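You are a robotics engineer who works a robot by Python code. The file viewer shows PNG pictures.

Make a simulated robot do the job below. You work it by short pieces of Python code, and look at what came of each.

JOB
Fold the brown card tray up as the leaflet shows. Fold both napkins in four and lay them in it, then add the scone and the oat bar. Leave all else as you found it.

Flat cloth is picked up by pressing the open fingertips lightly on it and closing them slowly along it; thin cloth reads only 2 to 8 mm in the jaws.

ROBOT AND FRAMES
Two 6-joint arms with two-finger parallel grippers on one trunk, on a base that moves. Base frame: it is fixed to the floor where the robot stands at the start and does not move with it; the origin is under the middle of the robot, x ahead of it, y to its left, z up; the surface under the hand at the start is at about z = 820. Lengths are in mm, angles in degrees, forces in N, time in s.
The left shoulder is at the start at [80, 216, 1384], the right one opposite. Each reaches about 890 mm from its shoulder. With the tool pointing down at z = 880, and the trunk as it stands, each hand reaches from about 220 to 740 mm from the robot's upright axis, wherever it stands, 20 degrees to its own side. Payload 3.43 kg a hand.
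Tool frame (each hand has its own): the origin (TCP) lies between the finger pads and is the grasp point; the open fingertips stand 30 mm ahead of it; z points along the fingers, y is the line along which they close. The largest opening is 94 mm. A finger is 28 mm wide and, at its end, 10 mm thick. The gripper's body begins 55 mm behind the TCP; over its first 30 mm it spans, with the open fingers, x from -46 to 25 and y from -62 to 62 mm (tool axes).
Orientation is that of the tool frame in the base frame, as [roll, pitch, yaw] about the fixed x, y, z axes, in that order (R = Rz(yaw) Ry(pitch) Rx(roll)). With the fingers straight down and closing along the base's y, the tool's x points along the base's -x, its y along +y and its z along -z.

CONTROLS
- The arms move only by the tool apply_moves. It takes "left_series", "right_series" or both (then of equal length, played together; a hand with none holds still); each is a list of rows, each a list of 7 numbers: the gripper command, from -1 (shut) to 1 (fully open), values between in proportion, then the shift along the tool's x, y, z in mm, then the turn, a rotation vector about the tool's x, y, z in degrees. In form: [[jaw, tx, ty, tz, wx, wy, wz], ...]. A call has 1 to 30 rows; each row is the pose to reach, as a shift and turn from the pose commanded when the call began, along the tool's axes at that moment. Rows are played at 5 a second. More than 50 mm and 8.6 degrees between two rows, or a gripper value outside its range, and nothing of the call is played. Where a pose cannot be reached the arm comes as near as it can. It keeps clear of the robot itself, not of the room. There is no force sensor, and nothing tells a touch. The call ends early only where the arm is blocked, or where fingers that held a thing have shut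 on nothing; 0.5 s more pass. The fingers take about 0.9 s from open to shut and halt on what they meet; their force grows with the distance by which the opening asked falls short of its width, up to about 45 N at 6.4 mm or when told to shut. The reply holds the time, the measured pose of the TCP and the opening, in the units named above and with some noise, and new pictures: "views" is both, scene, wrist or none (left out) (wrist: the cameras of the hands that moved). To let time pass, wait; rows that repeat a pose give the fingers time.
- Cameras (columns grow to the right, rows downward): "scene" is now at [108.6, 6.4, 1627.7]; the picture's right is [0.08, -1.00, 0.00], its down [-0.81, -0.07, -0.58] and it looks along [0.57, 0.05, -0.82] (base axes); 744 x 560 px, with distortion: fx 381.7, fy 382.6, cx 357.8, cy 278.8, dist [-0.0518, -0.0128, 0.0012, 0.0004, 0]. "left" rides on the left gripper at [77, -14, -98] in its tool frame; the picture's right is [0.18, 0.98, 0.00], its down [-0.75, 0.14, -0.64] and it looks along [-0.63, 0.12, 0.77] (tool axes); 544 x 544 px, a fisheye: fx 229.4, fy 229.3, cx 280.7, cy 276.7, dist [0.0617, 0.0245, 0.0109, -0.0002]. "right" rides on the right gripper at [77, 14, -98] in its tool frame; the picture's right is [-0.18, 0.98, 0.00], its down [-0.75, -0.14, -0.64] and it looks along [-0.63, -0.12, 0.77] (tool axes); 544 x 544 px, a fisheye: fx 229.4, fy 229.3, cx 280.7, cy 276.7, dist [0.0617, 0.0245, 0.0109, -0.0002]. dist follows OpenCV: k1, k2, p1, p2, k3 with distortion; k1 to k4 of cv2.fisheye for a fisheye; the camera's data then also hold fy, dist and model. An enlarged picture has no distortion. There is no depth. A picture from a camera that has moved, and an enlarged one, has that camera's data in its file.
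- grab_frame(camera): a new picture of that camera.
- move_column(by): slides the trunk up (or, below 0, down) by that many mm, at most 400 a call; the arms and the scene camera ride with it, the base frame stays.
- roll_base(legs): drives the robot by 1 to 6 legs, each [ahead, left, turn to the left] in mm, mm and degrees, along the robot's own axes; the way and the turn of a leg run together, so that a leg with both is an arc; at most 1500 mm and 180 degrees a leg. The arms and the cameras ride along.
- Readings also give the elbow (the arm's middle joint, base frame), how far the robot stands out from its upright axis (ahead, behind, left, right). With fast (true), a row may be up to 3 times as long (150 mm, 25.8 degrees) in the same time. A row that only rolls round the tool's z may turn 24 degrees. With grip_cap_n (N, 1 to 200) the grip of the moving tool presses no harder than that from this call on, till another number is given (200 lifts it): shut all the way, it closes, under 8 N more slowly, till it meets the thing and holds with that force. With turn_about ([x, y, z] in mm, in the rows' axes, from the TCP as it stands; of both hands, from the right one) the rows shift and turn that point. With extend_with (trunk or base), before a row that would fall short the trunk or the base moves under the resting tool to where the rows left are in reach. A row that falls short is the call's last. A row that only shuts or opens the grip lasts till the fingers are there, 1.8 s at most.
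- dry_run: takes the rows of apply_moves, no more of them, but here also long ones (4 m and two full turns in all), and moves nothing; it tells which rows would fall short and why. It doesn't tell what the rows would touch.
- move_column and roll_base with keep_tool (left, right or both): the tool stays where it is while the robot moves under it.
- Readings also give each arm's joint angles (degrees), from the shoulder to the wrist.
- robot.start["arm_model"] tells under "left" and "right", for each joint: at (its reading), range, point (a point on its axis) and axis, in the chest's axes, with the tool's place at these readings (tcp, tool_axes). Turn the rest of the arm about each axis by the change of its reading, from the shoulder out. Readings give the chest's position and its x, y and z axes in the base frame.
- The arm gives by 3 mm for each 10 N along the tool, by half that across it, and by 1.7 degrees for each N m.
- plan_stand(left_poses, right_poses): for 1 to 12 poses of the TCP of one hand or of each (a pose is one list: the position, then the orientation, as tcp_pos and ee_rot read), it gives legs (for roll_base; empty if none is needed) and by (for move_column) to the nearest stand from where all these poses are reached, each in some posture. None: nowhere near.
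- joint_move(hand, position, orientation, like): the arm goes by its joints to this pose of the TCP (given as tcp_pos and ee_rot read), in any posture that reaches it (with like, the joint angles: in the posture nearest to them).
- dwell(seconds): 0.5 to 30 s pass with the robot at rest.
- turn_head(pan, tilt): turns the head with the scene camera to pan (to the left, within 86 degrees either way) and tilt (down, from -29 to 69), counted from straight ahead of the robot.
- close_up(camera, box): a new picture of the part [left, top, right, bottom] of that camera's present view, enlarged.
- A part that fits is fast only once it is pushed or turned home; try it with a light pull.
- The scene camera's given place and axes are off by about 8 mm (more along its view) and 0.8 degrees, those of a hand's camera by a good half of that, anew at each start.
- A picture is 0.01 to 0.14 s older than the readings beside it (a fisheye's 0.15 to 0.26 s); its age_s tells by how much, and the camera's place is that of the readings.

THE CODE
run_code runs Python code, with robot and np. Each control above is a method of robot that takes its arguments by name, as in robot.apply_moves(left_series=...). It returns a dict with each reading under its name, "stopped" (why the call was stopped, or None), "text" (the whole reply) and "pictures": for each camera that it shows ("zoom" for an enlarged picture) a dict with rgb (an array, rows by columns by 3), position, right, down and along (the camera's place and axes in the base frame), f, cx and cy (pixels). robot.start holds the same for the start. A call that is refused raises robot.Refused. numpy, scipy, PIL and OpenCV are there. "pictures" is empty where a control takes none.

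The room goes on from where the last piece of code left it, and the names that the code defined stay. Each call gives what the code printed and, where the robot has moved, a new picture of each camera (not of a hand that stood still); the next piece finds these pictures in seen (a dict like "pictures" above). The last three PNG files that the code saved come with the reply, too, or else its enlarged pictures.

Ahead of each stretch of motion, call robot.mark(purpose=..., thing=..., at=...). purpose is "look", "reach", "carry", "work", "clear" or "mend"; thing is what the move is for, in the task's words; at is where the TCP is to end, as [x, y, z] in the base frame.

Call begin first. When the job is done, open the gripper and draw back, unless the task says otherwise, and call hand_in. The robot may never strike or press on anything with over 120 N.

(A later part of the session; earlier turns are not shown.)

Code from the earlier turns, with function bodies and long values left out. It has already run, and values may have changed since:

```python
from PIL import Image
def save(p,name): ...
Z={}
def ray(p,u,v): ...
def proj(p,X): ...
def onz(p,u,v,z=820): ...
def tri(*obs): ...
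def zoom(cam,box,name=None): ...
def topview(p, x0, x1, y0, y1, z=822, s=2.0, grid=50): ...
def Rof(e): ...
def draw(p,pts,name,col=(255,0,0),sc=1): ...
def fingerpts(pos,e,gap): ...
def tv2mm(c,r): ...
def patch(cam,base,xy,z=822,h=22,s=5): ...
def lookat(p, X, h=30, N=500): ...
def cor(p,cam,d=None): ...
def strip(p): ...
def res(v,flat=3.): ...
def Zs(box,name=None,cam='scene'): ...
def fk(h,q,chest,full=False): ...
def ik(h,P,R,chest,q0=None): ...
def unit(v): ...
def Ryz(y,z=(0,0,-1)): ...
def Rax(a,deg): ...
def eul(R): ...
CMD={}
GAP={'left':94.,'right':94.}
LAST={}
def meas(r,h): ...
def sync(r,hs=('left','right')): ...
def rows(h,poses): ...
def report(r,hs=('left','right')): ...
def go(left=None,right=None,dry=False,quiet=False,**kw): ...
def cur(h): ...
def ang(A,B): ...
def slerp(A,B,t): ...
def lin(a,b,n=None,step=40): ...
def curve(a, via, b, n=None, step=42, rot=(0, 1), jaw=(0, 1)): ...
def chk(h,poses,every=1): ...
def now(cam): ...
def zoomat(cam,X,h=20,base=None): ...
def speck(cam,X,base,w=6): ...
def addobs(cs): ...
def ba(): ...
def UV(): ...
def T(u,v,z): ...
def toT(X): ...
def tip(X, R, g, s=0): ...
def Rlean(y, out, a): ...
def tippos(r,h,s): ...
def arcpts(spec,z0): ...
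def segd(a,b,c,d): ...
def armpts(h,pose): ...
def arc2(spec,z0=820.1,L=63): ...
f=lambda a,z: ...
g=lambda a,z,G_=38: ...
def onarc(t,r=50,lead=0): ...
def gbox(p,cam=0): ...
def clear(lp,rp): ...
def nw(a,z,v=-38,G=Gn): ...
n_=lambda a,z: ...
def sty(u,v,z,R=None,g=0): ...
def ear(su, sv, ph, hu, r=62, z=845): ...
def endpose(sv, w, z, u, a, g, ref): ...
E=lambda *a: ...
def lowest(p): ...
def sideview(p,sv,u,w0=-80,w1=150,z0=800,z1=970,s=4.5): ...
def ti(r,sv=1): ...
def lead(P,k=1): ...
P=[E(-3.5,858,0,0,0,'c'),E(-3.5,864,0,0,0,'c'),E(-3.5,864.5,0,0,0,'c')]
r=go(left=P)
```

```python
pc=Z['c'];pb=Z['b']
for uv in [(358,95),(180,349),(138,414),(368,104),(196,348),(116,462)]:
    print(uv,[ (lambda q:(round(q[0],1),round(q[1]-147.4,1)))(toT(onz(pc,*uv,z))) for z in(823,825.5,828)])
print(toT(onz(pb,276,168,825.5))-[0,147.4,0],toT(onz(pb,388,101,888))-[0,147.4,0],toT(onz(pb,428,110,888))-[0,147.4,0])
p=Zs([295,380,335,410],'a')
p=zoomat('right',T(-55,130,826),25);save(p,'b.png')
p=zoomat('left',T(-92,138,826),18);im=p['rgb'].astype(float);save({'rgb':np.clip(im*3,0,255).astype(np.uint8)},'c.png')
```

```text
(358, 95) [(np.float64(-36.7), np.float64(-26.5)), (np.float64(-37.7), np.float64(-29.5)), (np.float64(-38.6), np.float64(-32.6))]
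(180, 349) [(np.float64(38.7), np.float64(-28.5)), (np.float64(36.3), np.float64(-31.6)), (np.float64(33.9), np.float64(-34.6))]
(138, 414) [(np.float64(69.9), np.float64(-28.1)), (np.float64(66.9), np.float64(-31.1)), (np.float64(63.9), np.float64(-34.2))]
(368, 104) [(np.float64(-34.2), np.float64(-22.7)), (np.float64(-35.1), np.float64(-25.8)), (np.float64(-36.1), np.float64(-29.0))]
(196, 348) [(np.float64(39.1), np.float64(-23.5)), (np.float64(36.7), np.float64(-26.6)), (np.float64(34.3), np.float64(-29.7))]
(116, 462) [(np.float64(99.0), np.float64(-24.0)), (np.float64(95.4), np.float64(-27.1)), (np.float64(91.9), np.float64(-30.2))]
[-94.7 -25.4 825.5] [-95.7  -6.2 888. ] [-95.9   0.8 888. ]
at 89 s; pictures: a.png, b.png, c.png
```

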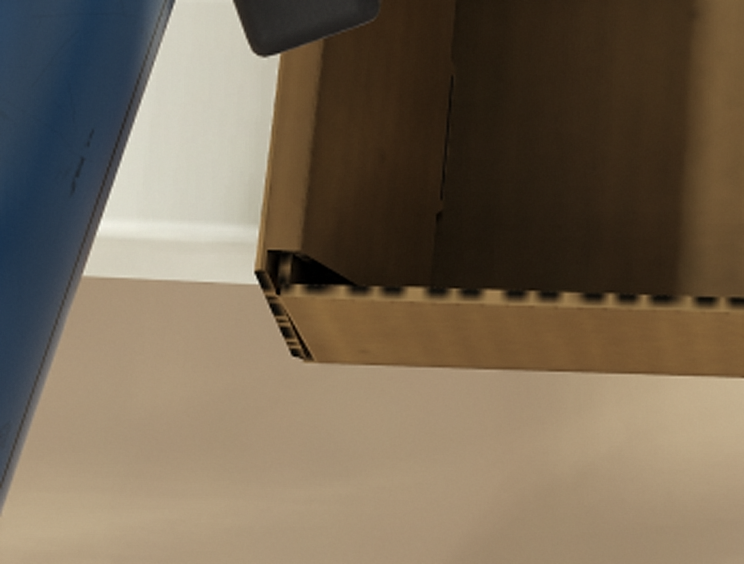

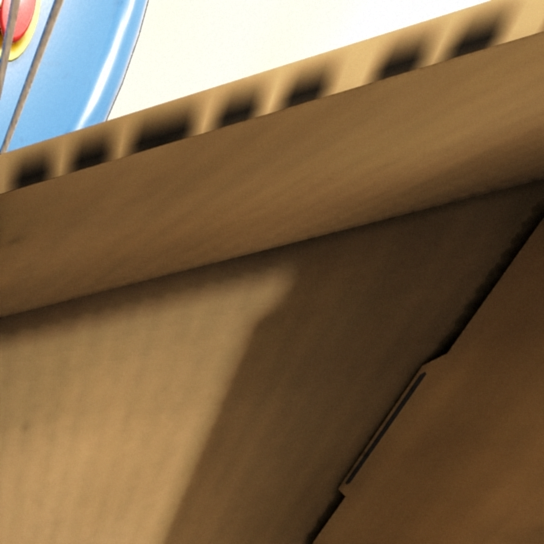

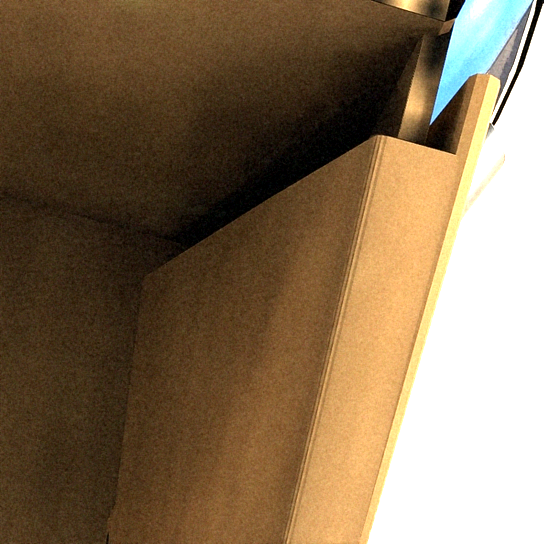

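```python
P=[E(-6,864,0,0,27,'c'),E(2.6,864,0,0,27,'o'),E(2.6,856,0,0,31,'o'),E(2.6,846,0,0,34,'o'),E(2.6,836,0,0,35,'o'),E(2.6,830,0,0,35,'o')]
robot.mark(purpose='mend',thing='grip the left end wall lower to seat its tabs',at=list(P[-1][0]))
r=go(left=P);ti(r)
p=Zs([440,160,544,330],'c','right')
```

```text
time_s: 90.3
left_tcp_pos: [435.4, 149.9, 888.4]
left_ee_rot: [178.6, 0.1, -177.1]
left_finger_gap: 34.4
left_joint angles: [-13.9, 3.9, 0.0, 94.6, -1.5, -98.7, 16.7]
left_elbow: [124.0, 222.0, 1084.0]
right_tcp_pos: [436.0, -37.5, 853.1]
right_ee_rot: [-180.0, 0.1, -177.5]
right_finger_gap: 93.7
right_joint angles: [-23.0, 7.6, 0.0, 83.7, 0.0, -91.2, 20.4]
right_elbow: [141.0, -162.0, 1089.0]
left joints allow a turn about the tool's z of: [180.0, -150.0]
trunk travel left (down, up): [-777.0, 63.0]
robot x, y, heading: [-15.3, 18.1, -0.1]
stands out: [500.0, 360.0, 330.0, 330.0]
chest position: [-14.3, 21.6, 1442.9]
chest axes: [[1.0, -0.0019, -0.0015], [0.0019, 1.0, -0.0004], [0.0015, 0.0004, 1.0]]
head pan, tilt: [4.7, 54.8]
stopped in row 6 (left hand): the arm was blocked; the commanded pose is now the measured one
left at [435.4 149.9 888.4] err [ 7.2  0.5 28.4] rot err [ 1.4 -0.   0.2] gap 34.4 q [-13.9, 3.9, 0.0, 94.6, -1.5, -98.7, 16.7]
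right at [436.  -37.5 853.1] err [ 9.   0.9 12.1] rot err [ 0.  -0.1 -0.2] gap 93.7 q [-23.0, 7.6, 0.0, 83.7, 0.0, -91.2, 20.4]
t 90.3 stopped stopped in row 6 (left hand): the arm was blocked; the commanded pose is now the measured one chest [-14.3, 21.6, 1442.9]
Traceback (most recent call last):
  File "code61", line 4, in <module>
    r=go(left=P);ti(r)
  File "code13", line 31, in go
    print(r['text']);report(r);raise RuntimeError('stopped')
                               ^^^^^^^^^^^^^^^^^^^^^^^^^^^^^
RuntimeError: stopped
at 90 s; pictures: scene, right, left
```

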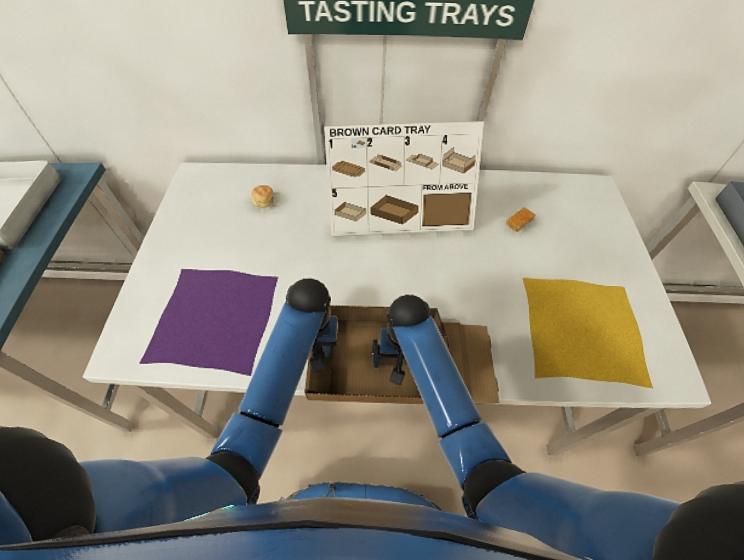

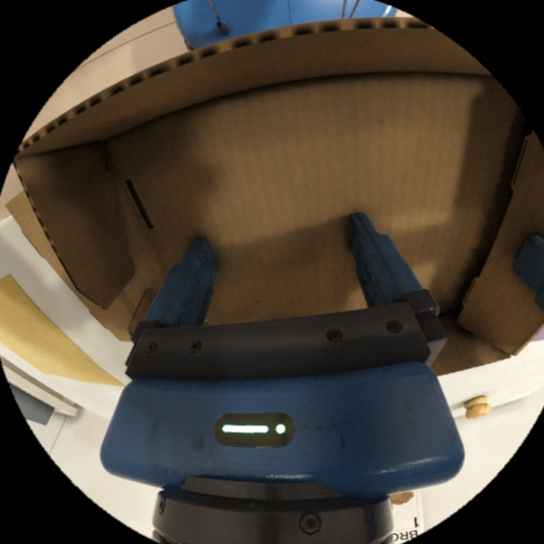

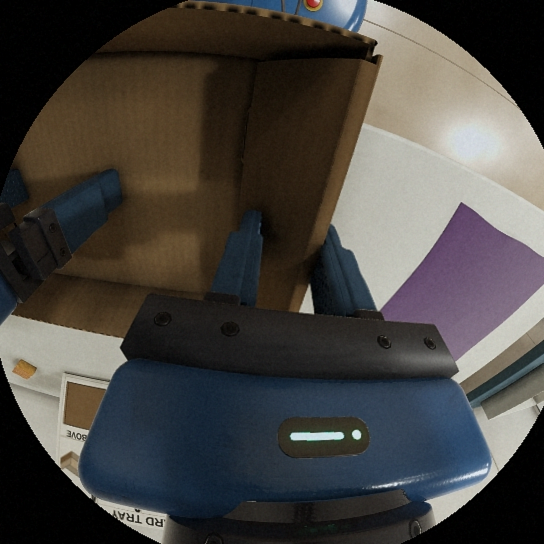

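```python
r=robot.dwell(seconds=0.5);sync(r);GAP['left']=35;print(r['text']);ti(r)
pa=Zs([230,270,510,470])
Image.fromarray(topview(pa,220,720,-320,420,z=822.5,s=1.9)).save('a.png')
p=Zs([440,120,544,380],'c','right')
p=Zs([200,20,400,260],'b','left')
```

```text
time_s: 90.8
left_tcp_pos: [434.3, 149.6, 888.6]
left_ee_rot: [179.0, 0.4, -177.1]
left_finger_gap: 34.4
left_joint angles: [-13.7, 3.8, 0.0, 94.4, -1.1, -98.1, 16.5]
left_elbow: [123.0, 222.0, 1085.0]
right_tcp_pos: [434.3, -37.8, 853.1]
right_ee_rot: [-180.0, 0.3, -177.5]
right_finger_gap: 93.8
right_joint angles: [-23.0, 7.6, 0.0, 83.4, -0.1, -90.7, 20.4]
right_elbow: [141.0, -162.0, 1090.0]
trunk travel left (down, up): [-777.0, 63.0]
robot x, y, heading: [-15.6, 18.0, -0.1]
stands out: [500.0, 360.0, 330.0, 330.0]
chest position: [-17.4, 21.0, 1443.8]
chest axes: [[1.0, -0.0018, 0.0006], [0.0018, 1.0, 0.0], [-0.0006, 0.0, 1.0]]
head pan, tilt: [4.7, 54.8]
Pi w,z -31.6 858.3 Po w,z 2.8 858.9 u 6.4
at 91 s; pictures: scene, a.png, c.png, b.png
```

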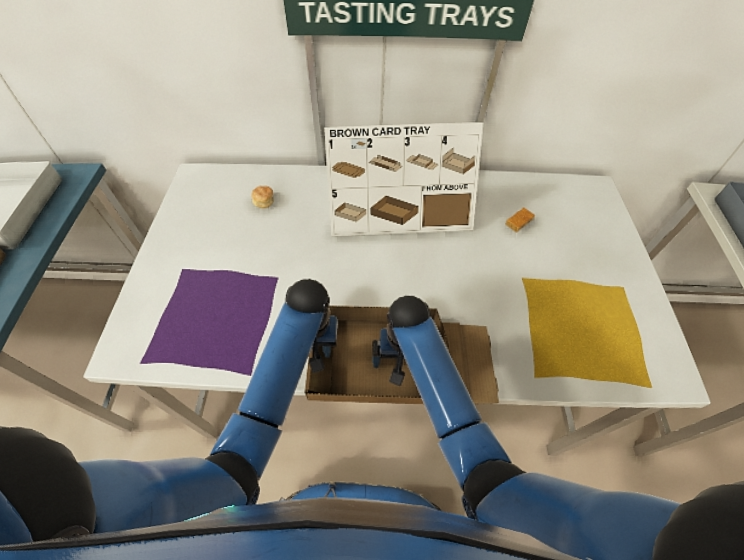

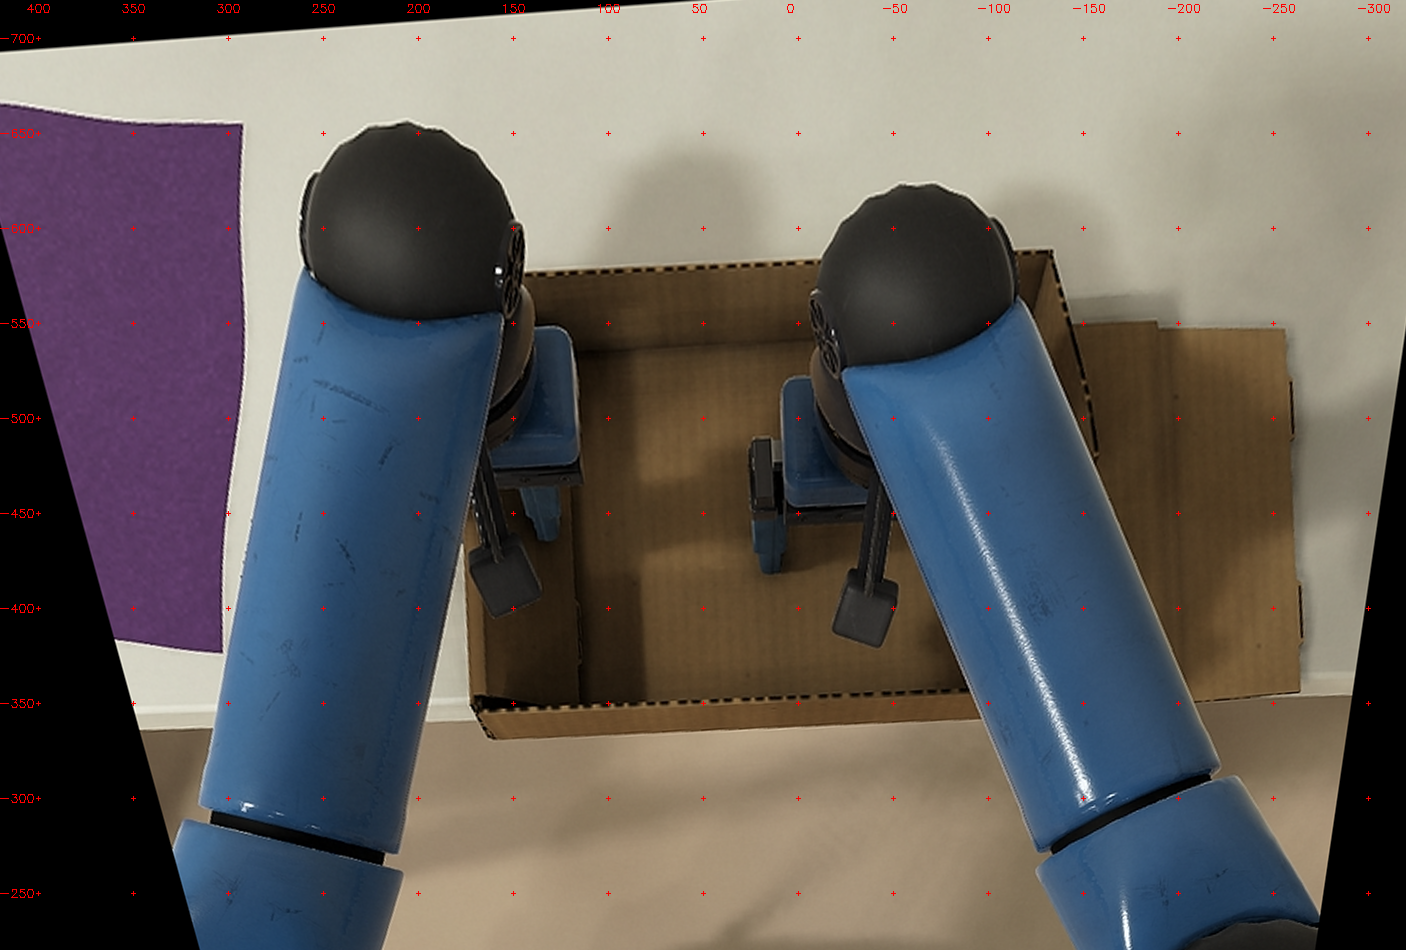

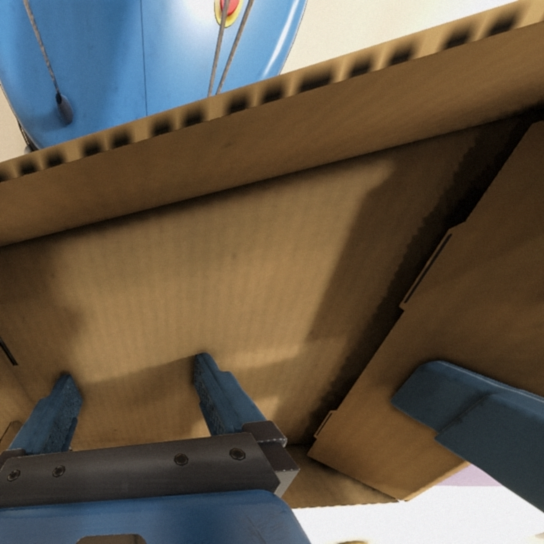

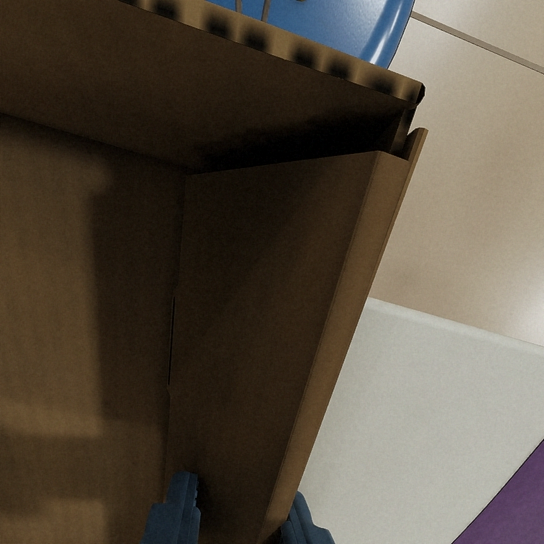

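```python
TR=dict(c=np.array([439.3,17.6]),yaw=2.45);U,V=UV();RL=Ryz(V)
ti(LAST['r'])
h=cur('right');Hd=(h[0]-[0,0,9],h[1],94)
P=lead([E(-33,858.5,1,0,42,'i'),E(-35,857,1,1,50,'i'),E(-38,853,1,2,52,'i'),E(-41,848,1,3,52,'i'),E(-41.5,847.5,1,3,52,'i')])
robot.mark(purpose='mend',thing='grip the left end wall lower to seat its tabs',at=list(P[-1][0]))
r=go(left=P,right=lin(h,Hd,2));ti(r)
p=Zs([440,120,544,380],'c','right')
p=Zs([170,20,400,280],'b','left')
```

```text
Pi w,z -32.0 858.3 Po w,z 2.4 858.9 u 1.0
left at [431.7 150.3 873.5] err [-2.9 -0.7 -2.6] rot err [-0.2 -0.3 -0.1] gap 52.5 q [-11.3, 3.2, 0.0, 92.2, 3.1, -94.5, 14.0]
right at [434.2 -37.7 852.9] err [-0.1  0.1  8.8] rot err [ 0.  -0.1 -0. ] gap 93.8 q [-23.0, 7.9, 0.0, 82.8, -0.1, -90.5, 20.4]
t 92.1 stopped None chest [-20.2, 20.4, 1444.0]
Pi w,z -42.4 845.0 Po w,z 10.0 842.1 u -1.8
at 92 s; pictures: scene, left, c.png, b.png
```

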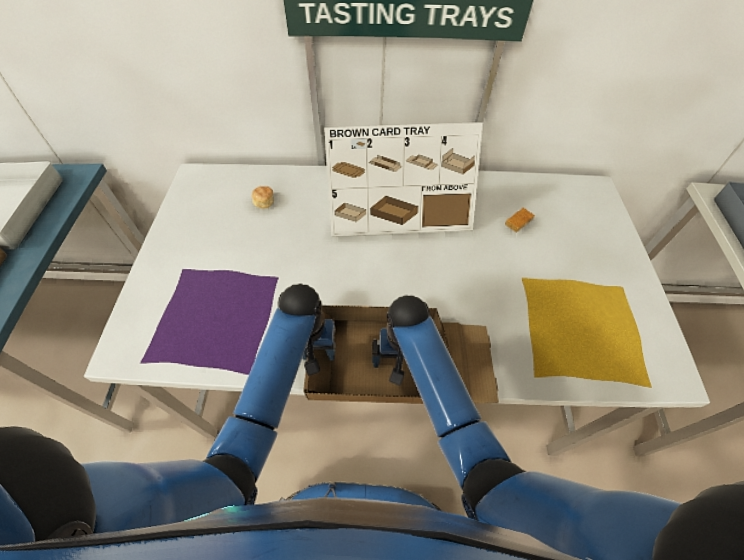

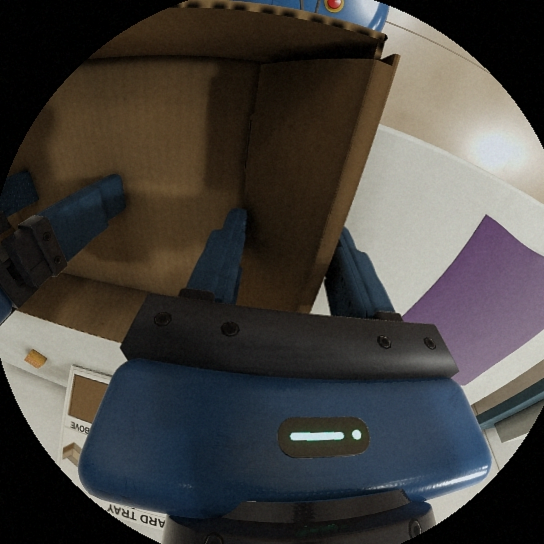

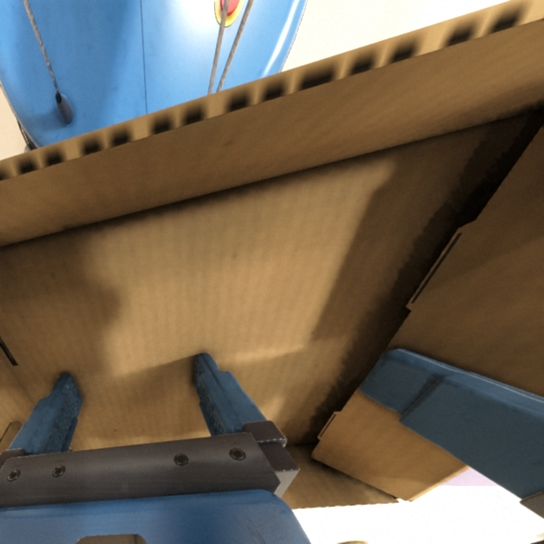

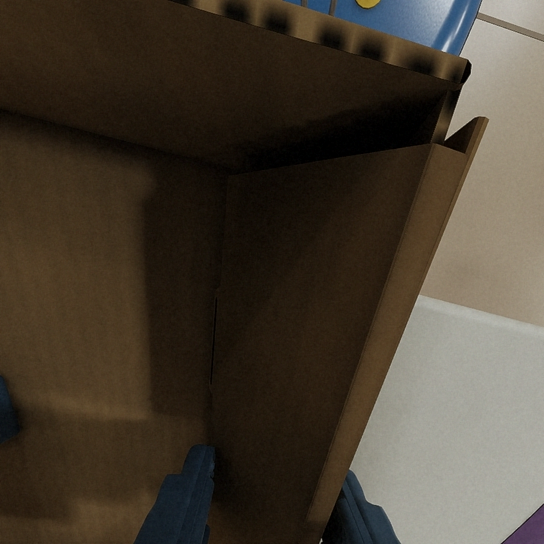

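```python
sync(LAST['r'],['left'])
def onu(p,a,b,u):
    o,d=ray(p,a,b);t=(u-toT(o)[0])/(d@U);q=toT(o+t*d);return q
pb=Z['b'];pc=Z['c']
for uv,u in [((229,176),-95),((431,144),-97),((465,153),-99),((485,118),-103)]:
    print(uv,[np.round(toT(onz(pb,*uv,z))-[0,147.4,0],1).tolist() for z in ((836,840,844) if uv[0]<300 else (884,888))])
for uv,u in [((407,305),-37),((410,311),-36),((335,415),37),((312,456),95)]:
    print(uv,onu(pc,*uv,u)-[0,147.4,0])
print(tri((pb,217,290),(pc,461,229)),toT(tri((pb,217,290),(pc,461,229))[0])-[0,147.4,0])
print(toT(tri((pb,210,385),(pc,407,305))[0])-[0,147.4,0])
p=zoomat('left',T(-25,108,842),14);save({'rgb':np.clip(p['rgb']*2.5,0,255).astype(np.uint8)},'b.png')
p=zoomat('right',T(-5,108,842),20);save(p,'c.png')
```

```text
(229, 176) [[-94.1, -46.6, 836.0], [-93.5, -46.0, 840.0], [-92.8, -45.4, 844.0]]
(431, 144) [[-95.9, -4.4, 884.0], [-94.8, -5.4, 888.0]]
(465, 153) [[-95.9, 2.0, 884.0], [-94.8, 0.7, 888.0]]
(485, 118) [[-99.9, 3.1, 884.0], [-98.7, 1.7, 888.0]]
(407, 305) [-37.  -47.3 837.2]
(410, 311) [-36.  -50.8 843. ]
(335, 415) [ 37.  -54.  843.7]
(312, 456) [ 95.  -46.1 840.8]
(array([367.5, 114.5, 838.5]), [0.2, 0.2]) [-67.6 -47.5 838.5]
[-37.4 -47.9 837.7]
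at 92 s; pictures: b.png, c.png
```

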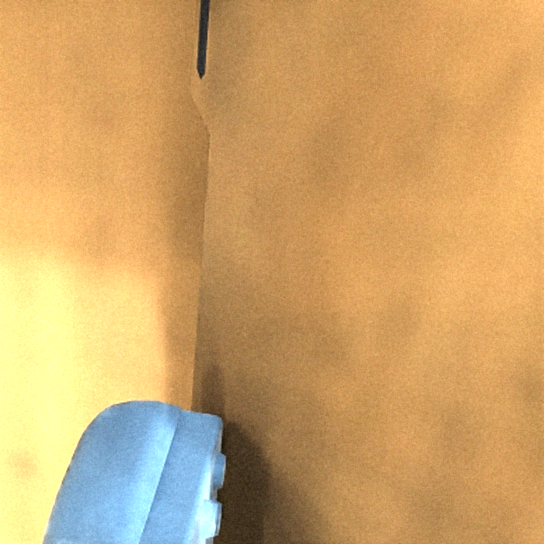

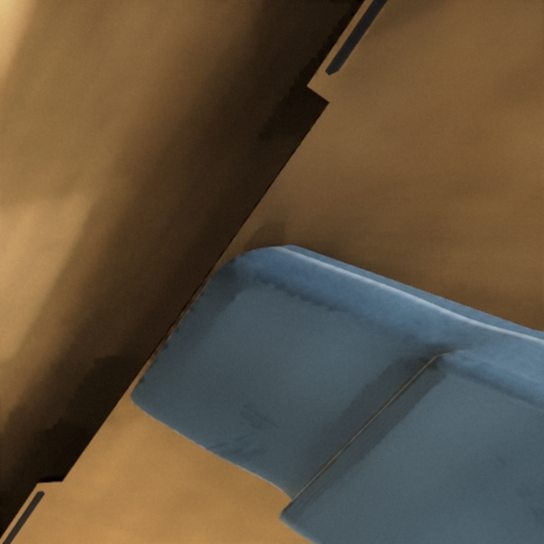

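```python
def halflead(P):
    return [(p[0],p[1],(p[2]+P[min(i+1,len(P)-1)][2])/2) for i,p in enumerate(P)]
P=halflead([E(-39,845,-1,3,46,'i'),E(-34,843,-1,3,39,'i'),E(-28,840.5,-1,2.5,31.5,'i'),E(-21,838.5,-1,2,23.5,'i'),E(-14,837,-1,1,16,'i'),E(-3,836,-1,0,0,'c')])
P+=[P[-1]]*2
robot.mark(purpose='work',thing='seat the left inner wall tabs in their slots',at=list(P[-1][0]))
r=go(left=P);ti(r);print(r['text'][-300:])
p=Zs([440,120,544,380],'c','right')
p=Zs([170,20,400,280],'b','left')
```

```text
left at [433.  158.4 873.1] err [ 0.9 -3.4  7.1] rot err [-3.2 -0.2 -0.1] gap 19.7 q [-9.9, 3.4, 0.0, 91.8, 3.2, -94.6, 12.6]
right at [434.2 -37.7 852.9] err [-0.1  0.1  8.8] rot err [ 0.  -0.2 -0. ] gap 93.8 q [-23.1, 8.0, 0.0, 82.5, -0.1, -90.3, 20.4]
t 93.8 stopped None chest [-21.6, 19.7, 1444.0]
Pi w,z -18.0 843.7 Po w,z 1.7 842.6 u -0.2
 z of: [180.0, -150.0]
trunk travel left (down, up): [-777.0, 63.0]
robot x, y, heading: [-15.7, 17.8, -0.1]
stands out: [500.0, 360.0, 330.0, 330.0]
chest position: [-21.6, 19.7, 1444.0]
chest axes: [[1.0, -0.0021, 0.0037], [0.0021, 1.0, 0.0008], [-0.0037, -0.0008, 1.0]]
head pan, tilt: [4.7, 54.8]
at 94 s; pictures: scene, left, c.png, b.png
```

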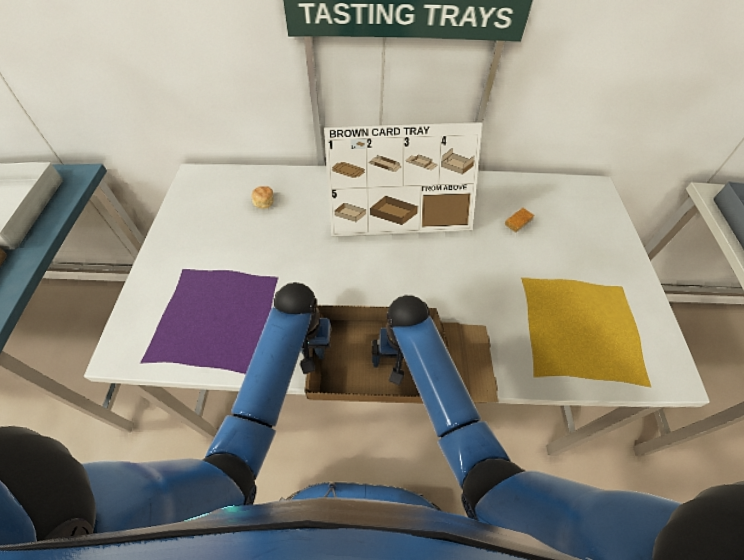

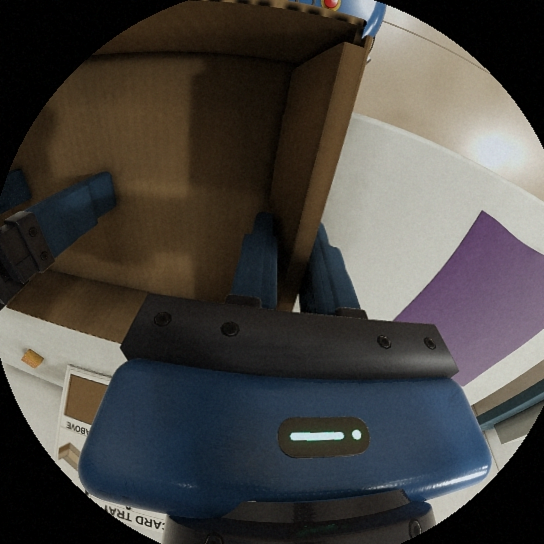

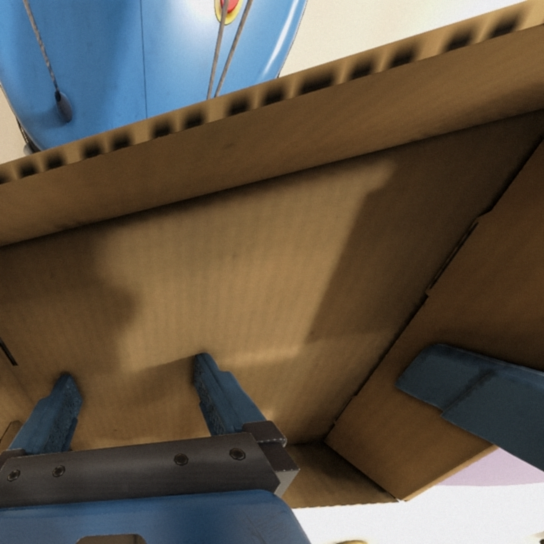

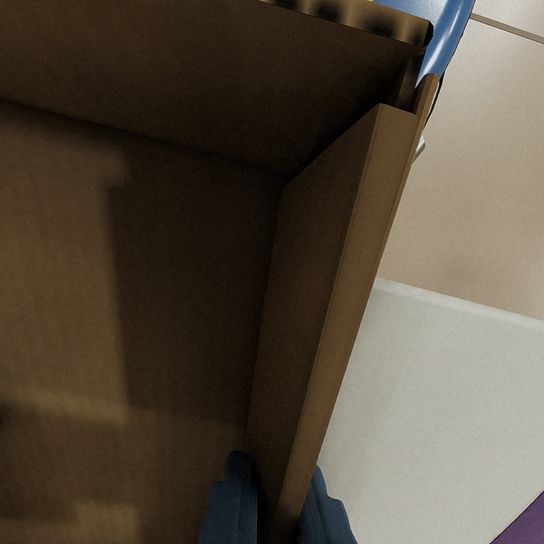

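```python
p=zoomat('right',T(-52,126,825),20);Z['t1']=p;save({'rgb':np.clip(p['rgb']*1.8,0,255).astype(np.uint8)},'b.png')
p=zoomat('right',T(55,126,825),22);Z['t2']=p;save({'rgb':np.clip(p['rgb']*1.8,0,255).astype(np.uint8)},'c.png')
p=zoomat('left',T(-96,143,880),12);Z['t3']=p;save({'rgb':np.clip(p['rgb']*2.5,0,255).astype(np.uint8)},'a.png')
pb=Z['b']
for uv in [(284,188),(380,103),(417,115)]:
    print(uv,[np.round(toT(onz(pb,*uv,z))-[0,147.4,0],1).tolist() for z in ((823,826,829) if uv[0]<300 else (884,888,892))])
```

```text
(284, 188) [[-95.3, -22.7, 823.0], [-94.7, -22.6, 826.0], [-94.2, -22.5, 829.0]]
(380, 103) [[-96.8, -6.9, 884.0], [-95.6, -7.4, 888.0], [-94.3, -7.9, 892.0]]
(417, 115) [[-96.7, -0.3, 884.0], [-95.4, -1.1, 888.0], [-94.2, -1.9, 892.0]]
at 94 s; pictures: b.png, c.png, a.png
```

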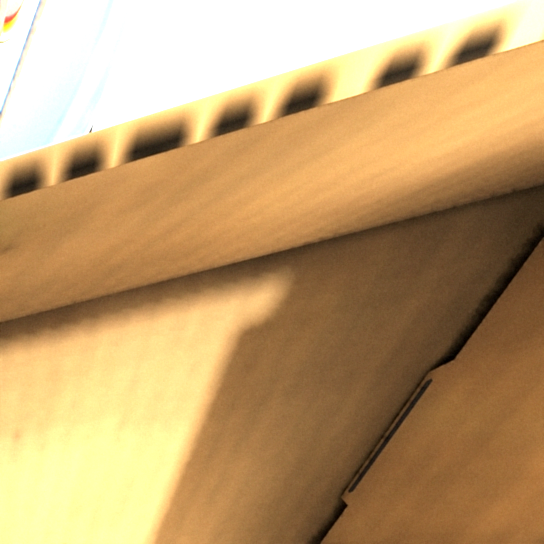

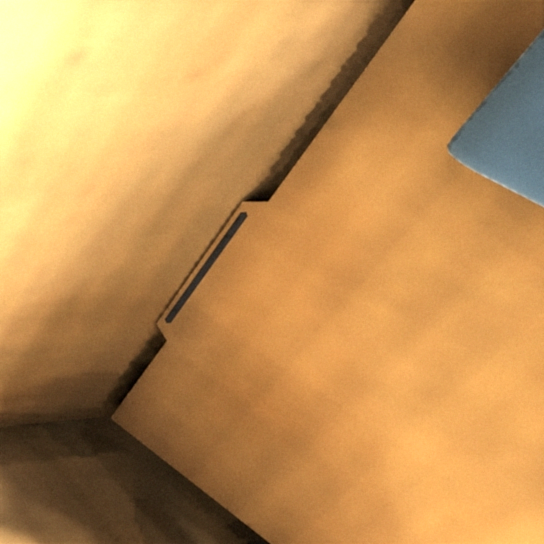

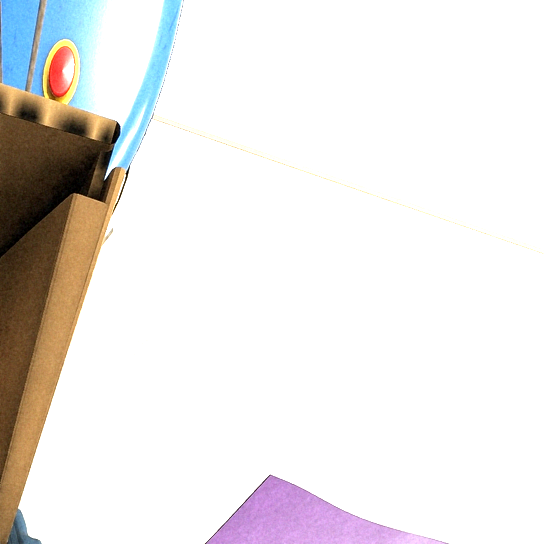

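```python
def wg(p,g): return (p[0],p[1],g)
P=[wg(E(3,843,-1,0,21,'o'),30),wg(E(5,845,-1,-3,27,'o'),36),wg(E(8,847.5,-1,-7,34,'o'),38),E(10,849,-1,-10,38,'o')]
Q=[wg(E(8.5,849.5,-1,-10,35,'o'),29),wg(E(8,849.5,-1,-10,28,'o'),20),wg(E(8,850,-1,-10,21,'o'),0),wg(E(8,850,-1,-10,15.5,'o'),0)]
Q+=[Q[-1]]*2
print(clear(P[-1],cur('right')))
robot.mark(purpose='mend',thing='seat the left inner wall tabs in their slots',at=list(Q[-1][0]))
r=go(left=P);ti(r)
r=go(left=Q);ti(r);print(r['text'][-300:])
p=Zs([440,120,544,380],'c','right')
p=Zs([170,20,400,280],'b','left')
```

```text
{'axes': 156, 'grip': 45, 'ik': (0.0, 0.0)}
left at [432.6 151.2 875.2] err [ 0.   0.3 -0. ] rot err [-0.3 -0.  -0. ] gap 38.5 q [-17.7, 5.5, 0.0, 89.2, -9.2, -98.2, 19.2]
right at [434.3 -37.7 852.9] err [0.  0.1 8.8] rot err [ 0.  -0.1 -0. ] gap 93.8 q [-23.0, 7.8, 0.0, 82.9, -0.1, -90.5, 20.4]
t 95.1 stopped None chest [-19.8, 20.7, 1443.9]
Pi w,z -27.6 842.4 Po w,z 10.4 848.9 u -1.0
left at [432.4 161.3 877.9] err [ 0.2  1.3 -0.3] rot err [-2.3  0.1 -0. ] gap 14.7 q [-15.3, 4.8, 0.0, 90.8, -7.3, -98.3, 16.9]
right at [434.3 -37.9 852.9] err [ 0.  -0.1  8.8] rot err [ 0.  -0.1 -0. ] gap 93.8 q [-22.9, 7.8, 0.0, 82.9, -0.1, -90.5, 20.3]
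t 97.0 stopped None chest [-19.8, 21.2, 1443.9]
Pi w,z -6.8 847.2 Po w,z 7.8 849.2 u -0.9
 z of: [190.0, -150.0]
trunk travel left (down, up): [-777.0, 63.0]
robot x, y, heading: [-15.7, 17.9, -0.1]
stands out: [500.0, 360.0, 330.0, 330.0]
chest position: [-19.8, 21.2, 1443.9]
chest axes: [[1.0, -0.0019, 0.0024], [0.0019, 1.0, -0.0003], [-0.0024, 0.0003, 1.0]]
head pan, tilt: [4.7, 54.8]
at 97 s; pictures: scene, left, c.png, b.png
```

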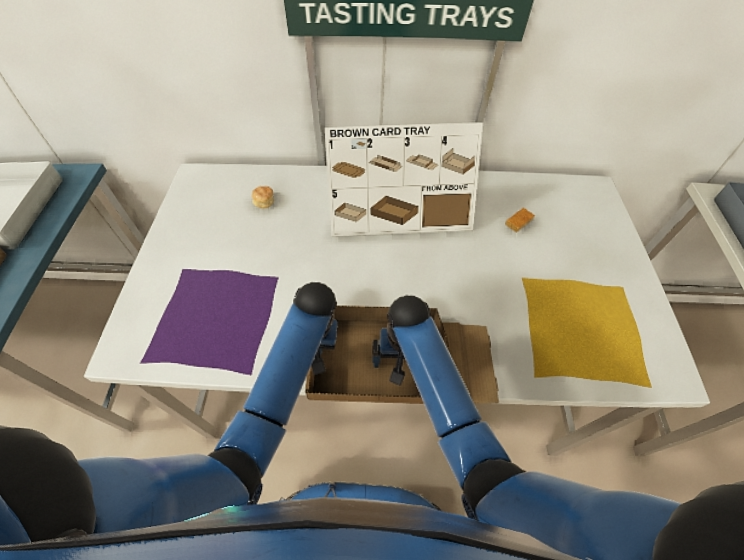

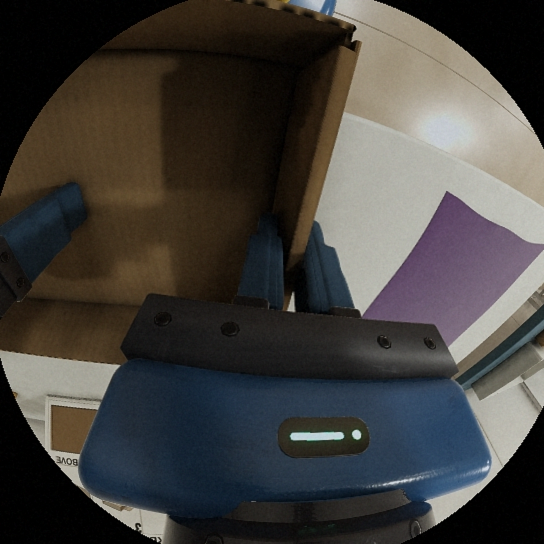

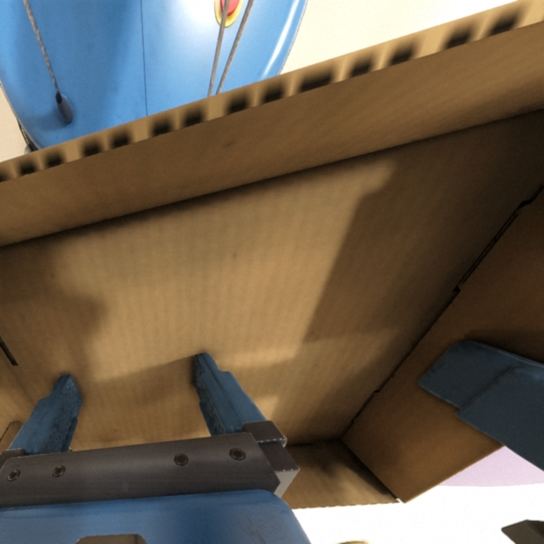

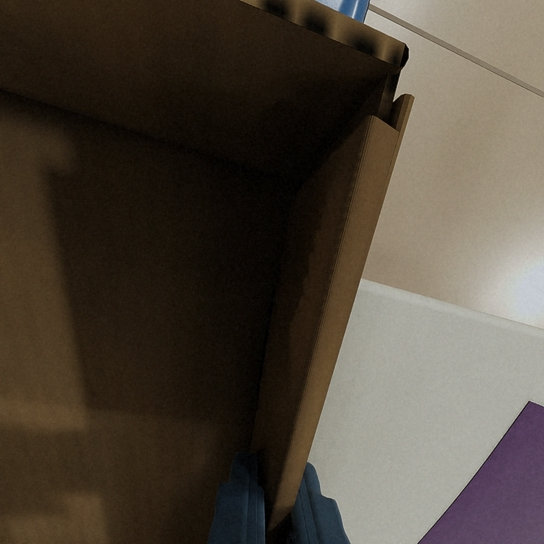

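```python
def bright(p,name,k=1.8): save({'rgb':np.clip(p['rgb']*k,0,255).astype(np.uint8)},name)
p=zoomat('right',T(-52,140,825),16);Z['t1']=p;bright(p,'b.png',2)
p=zoomat('right',T(55,140,825),20);Z['t2']=p;bright(p,'c.png',2)
p=Zs([298,345,338,405]);bright(p,'a.png',2)
print(LAST['r']['text'])
```

```text
time_s: 97.0
left_tcp_pos: [432.4, 161.3, 877.9]
left_ee_rot: [172.3, -0.2, -177.6]
left_finger_gap: 14.7
left_joint angles: [-15.3, 4.8, 0.0, 90.8, -7.3, -98.3, 16.9]
left_elbow: [128.0, 219.0, 1086.0]
right_tcp_pos: [434.3, -37.9, 852.9]
right_ee_rot: [180.0, 0.4, -177.5]
right_finger_gap: 93.8
right_joint angles: [-22.9, 7.8, 0.0, 82.9, -0.1, -90.5, 20.3]
right_elbow: [142.0, -162.0, 1090.0]
left joints allow a turn about the tool's z of: [190.0, -150.0]
trunk travel left (down, up): [-777.0, 63.0]
robot x, y, heading: [-15.7, 17.9, -0.1]
stands out: [500.0, 360.0, 330.0, 330.0]
chest position: [-19.8, 21.2, 1443.9]
chest axes: [[1.0, -0.0019, 0.0024], [0.0019, 1.0, -0.0003], [-0.0024, 0.0003, 1.0]]
head pan, tilt: [4.7, 54.8]
at 97 s; pictures: b.png, c.png, a.png
```

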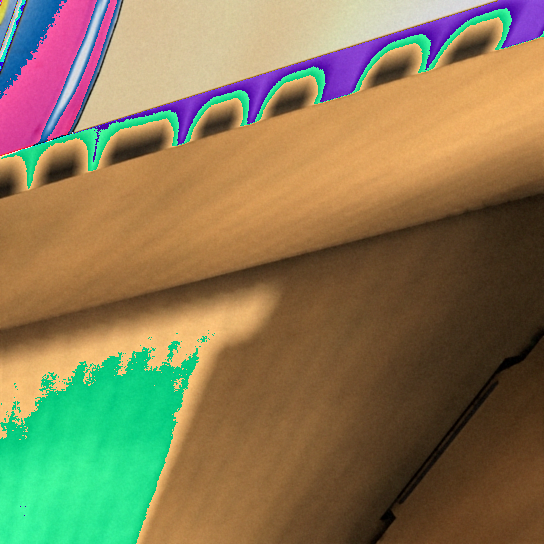

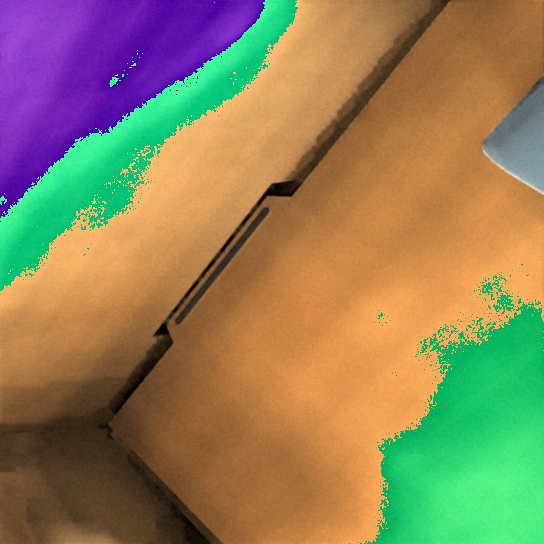

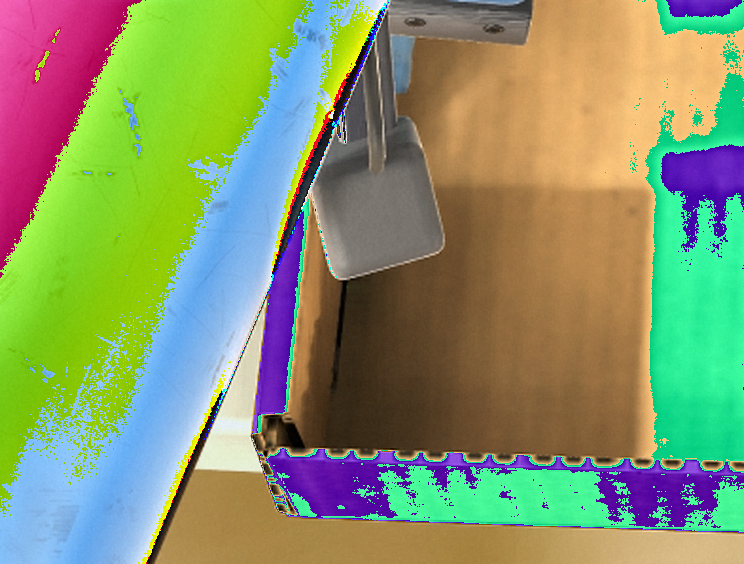

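```python
def bright(p,name,k=1.8): save({'rgb':np.clip(p['rgb']*float(k),0,255).astype(np.uint8)},name)
def tiltpose(sv,ap,u=-1,dz=0,s=38.5):
    a=np.radians(ap);h=(s+8.3*np.sin(a))/np.cos(a);g=8.3*np.cos(a)+h*np.sin(a)
    p=endpose(sv,1.3+s*np.sin(a),887-s*np.cos(a)+dz,u,-ap,g,'o')
    return (p[0],endpose(sv,0,0,0,-ap-2,0,'c')[1],0)
print(tiltpose(1,7.7)[0],CMD['left'][0])
P=[tiltpose(1,10,dz=-.5),tiltpose(1,13,dz=-1),tiltpose(1,16,dz=-2),tiltpose(1,16,dz=-2.5)]
robot.mark(purpose='work',thing='press the left inner wall down into its slots',at=list(P[-1][0]))
r=go(left=P,grip_cap_n=32);ti(r);print(r['text'][-250:])
p=zoomat('right',T(-52,140,825),16);Z['t1']=p;bright(p,'b.png',2)
p=zoomat('right',T(55,140,825),20);Z['t2']=p;bright(p,'c.png',2)
```

```text
[432.2 160.5 877.7] [432.2 160.  878.2]
left at [432.5 159.6 877.2] err [0.3 0.6 3.6] rot err [-2.5  0.1 -0. ] gap 20.0 q [-19.2, 6.5, 0.0, 87.5, -14.4, -99.9, 19.9]
right at [434.3 -37.9 852.9] err [ 0.  -0.1  8.8] rot err [ 0.  -0.2 -0. ] gap 93.8 q [-22.9, 7.9, 0.0, 82.7, -0.1, -90.3, 20.3]
t 98.1 stopped None chest [-21.0, 21.1, 1444.1]
Pi w,z -6.9 845.6 Po w,z 12.4 851.0 u -0.8
own, up): [-777.0, 63.0]
robot x, y, heading: [-15.7, 18.0, -0.1]
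stands out: [500.0, 360.0, 330.0, 330.0]
chest position: [-21.0, 21.1, 1444.1]
chest axes: [[1.0, -0.0017, 0.0033], [0.0017, 1.0, 0.0], [-0.0033, 0.0, 1.0]]
head pan, tilt: [4.7, 54.8]
at 98 s; pictures: scene, left, b.png, c.png
```

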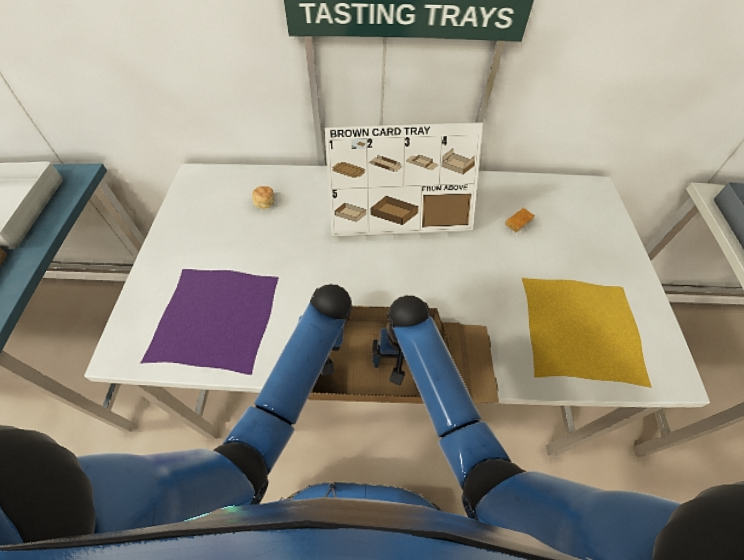

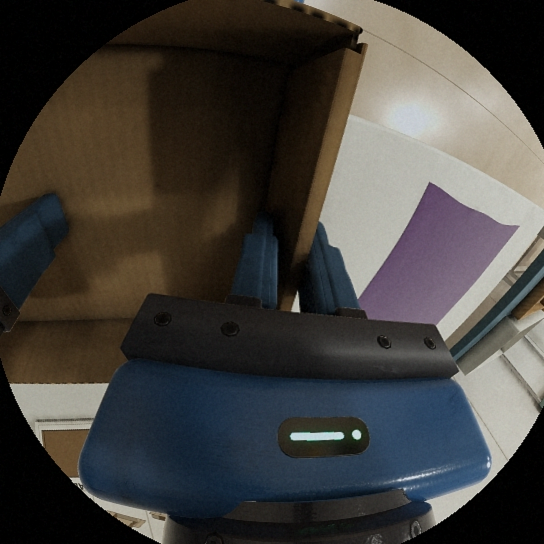

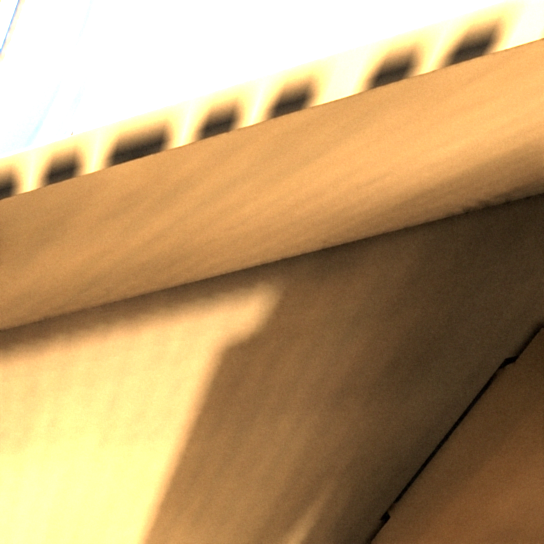

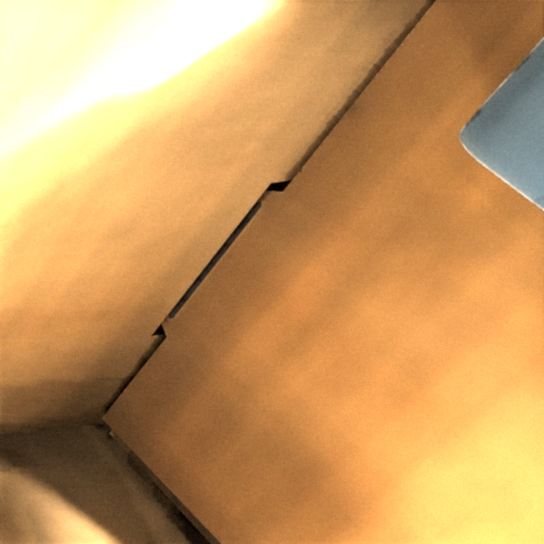

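```python
P=[tiltpose(1,18.5,dz=-3.5),tiltpose(1,21,dz=-4.5),tiltpose(1,21,dz=-5)]
print(clear(P[-1],cur('right')))
r=go(left=P);ti(r);print(r['text'][-150:])
p=zoomat('right',T(-52,140,825),16);Z['t1']=p;bright(p,'b.png',2)
p=zoomat('right',T(55,140,825),20);Z['t2']=p;bright(p,'c.png',2)
```

```text
{'axes': 116, 'grip': 30, 'ik': (0.0, 0.0)}
left at [432.6 158.4 876.1] err [0.3 0.3 6.3] rot err [-2.3 -0.2 -0.1] gap 23.8 q [-21.8, 7.8, 0.0, 84.6, -19.1, -100.7, 22.1]
right at [434.2 -37.9 852.9] err [-0.1 -0.1  8.8] rot err [ 0.  -0.2 -0. ] gap 93.8 q [-22.9, 7.9, 0.0, 82.6, -0.1, -90.2, 20.3]
t 99.0 stopped None chest [-21.8, 21.1, 1444.1]
Pi w,z -7.0 843.8 Po w,z 15.3 852.2 u -0.6
chest position: [-21.8, 21.1, 1444.1]
chest axes: [[1.0, -0.0016, 0.0038], [0.0016, 1.0, -0.0001], [-0.0038, 0.0001, 1.0]]
head pan, tilt: [4.7, 54.8]
at 99 s; pictures: scene, left, b.png, c.png
```

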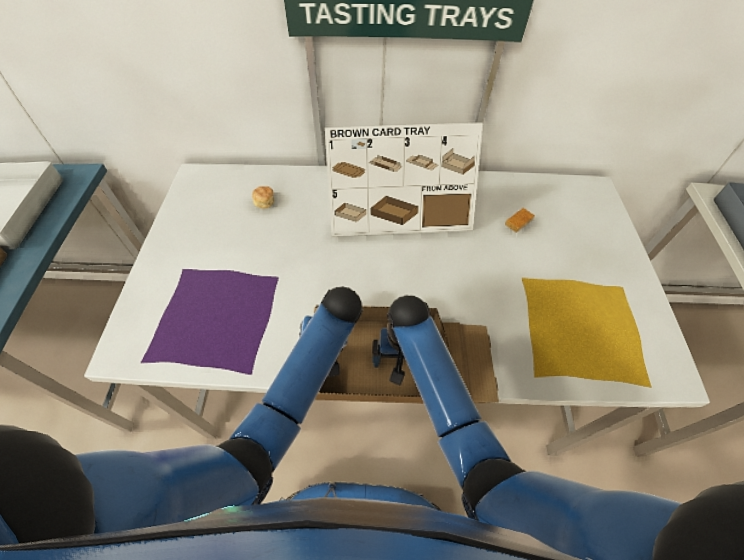

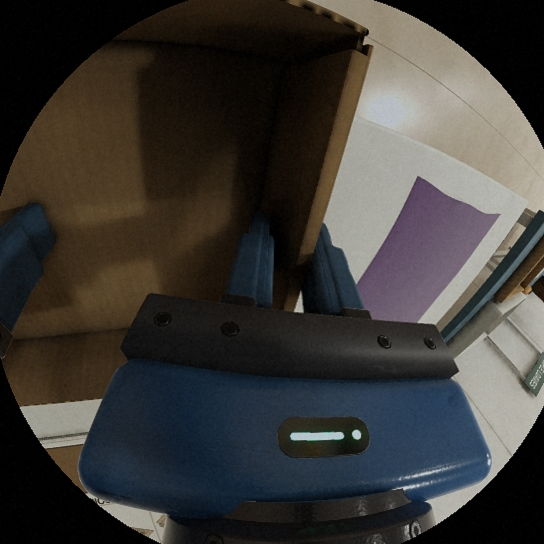

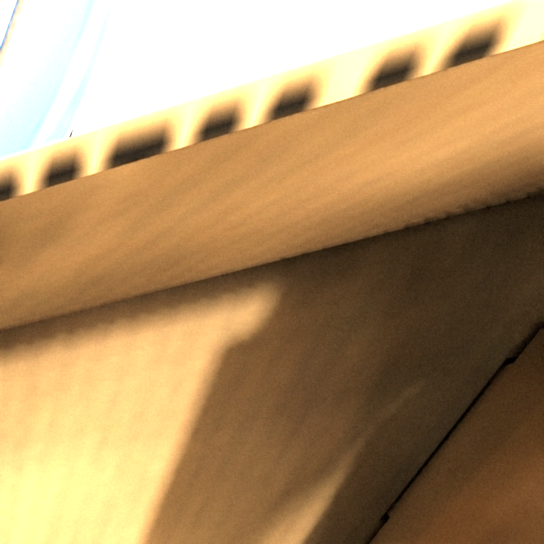

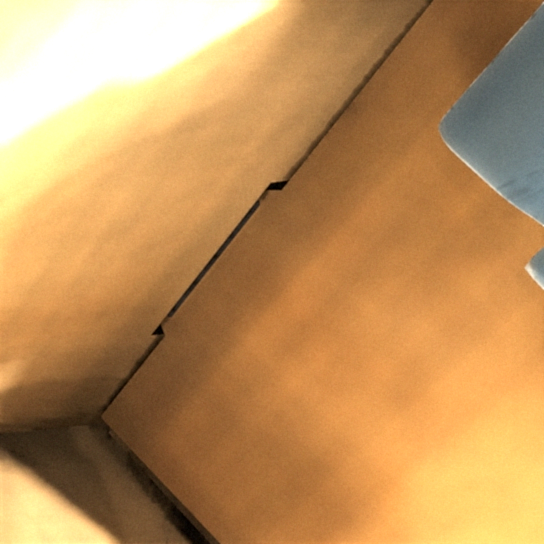

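```python
P=[wg(tiltpose(1,21,dz=-2),32),wg(E(-1,848,-1,-18,40,'c'),42),E(-3,852,-1,-12,42,'c')]
robot.mark(purpose='clear',thing='left end wall of the tray',at=list(P[-1][0]))
r=go(left=P,grip_cap_n=200);ti(r)
p=zoomat('right',T(-52,140,825),16);Z['t1']=p;bright(p,'b.png',2)
p=zoomat('right',T(55,140,825),20);Z['t2']=p;bright(p,'c.png',2)
p=Zs([170,20,400,280],None,'left');bright(p,'a.png',2)
```

```text
left at [432.2 156.3 881.2] err [-0.2  0.7 -0.1] rot err [-0.   0.2 -0.1] gap 41.9 q [-18.1, 5.8, 0.0, 89.7, -11.3, -99.9, 18.9]
right at [434.3 -37.9 852.9] err [ 0.  -0.1  8.8] rot err [ 0.  -0.1 -0. ] gap 93.8 q [-23.0, 7.9, 0.0, 82.8, -0.1, -90.5, 20.4]
t 100.6 stopped None chest [-19.9, 20.5, 1444.0]
Pi w,z -22.8 847.5 Po w,z 18.2 856.2 u -1.3
at 101 s; pictures: scene, left, b.png, c.png, a.png
```

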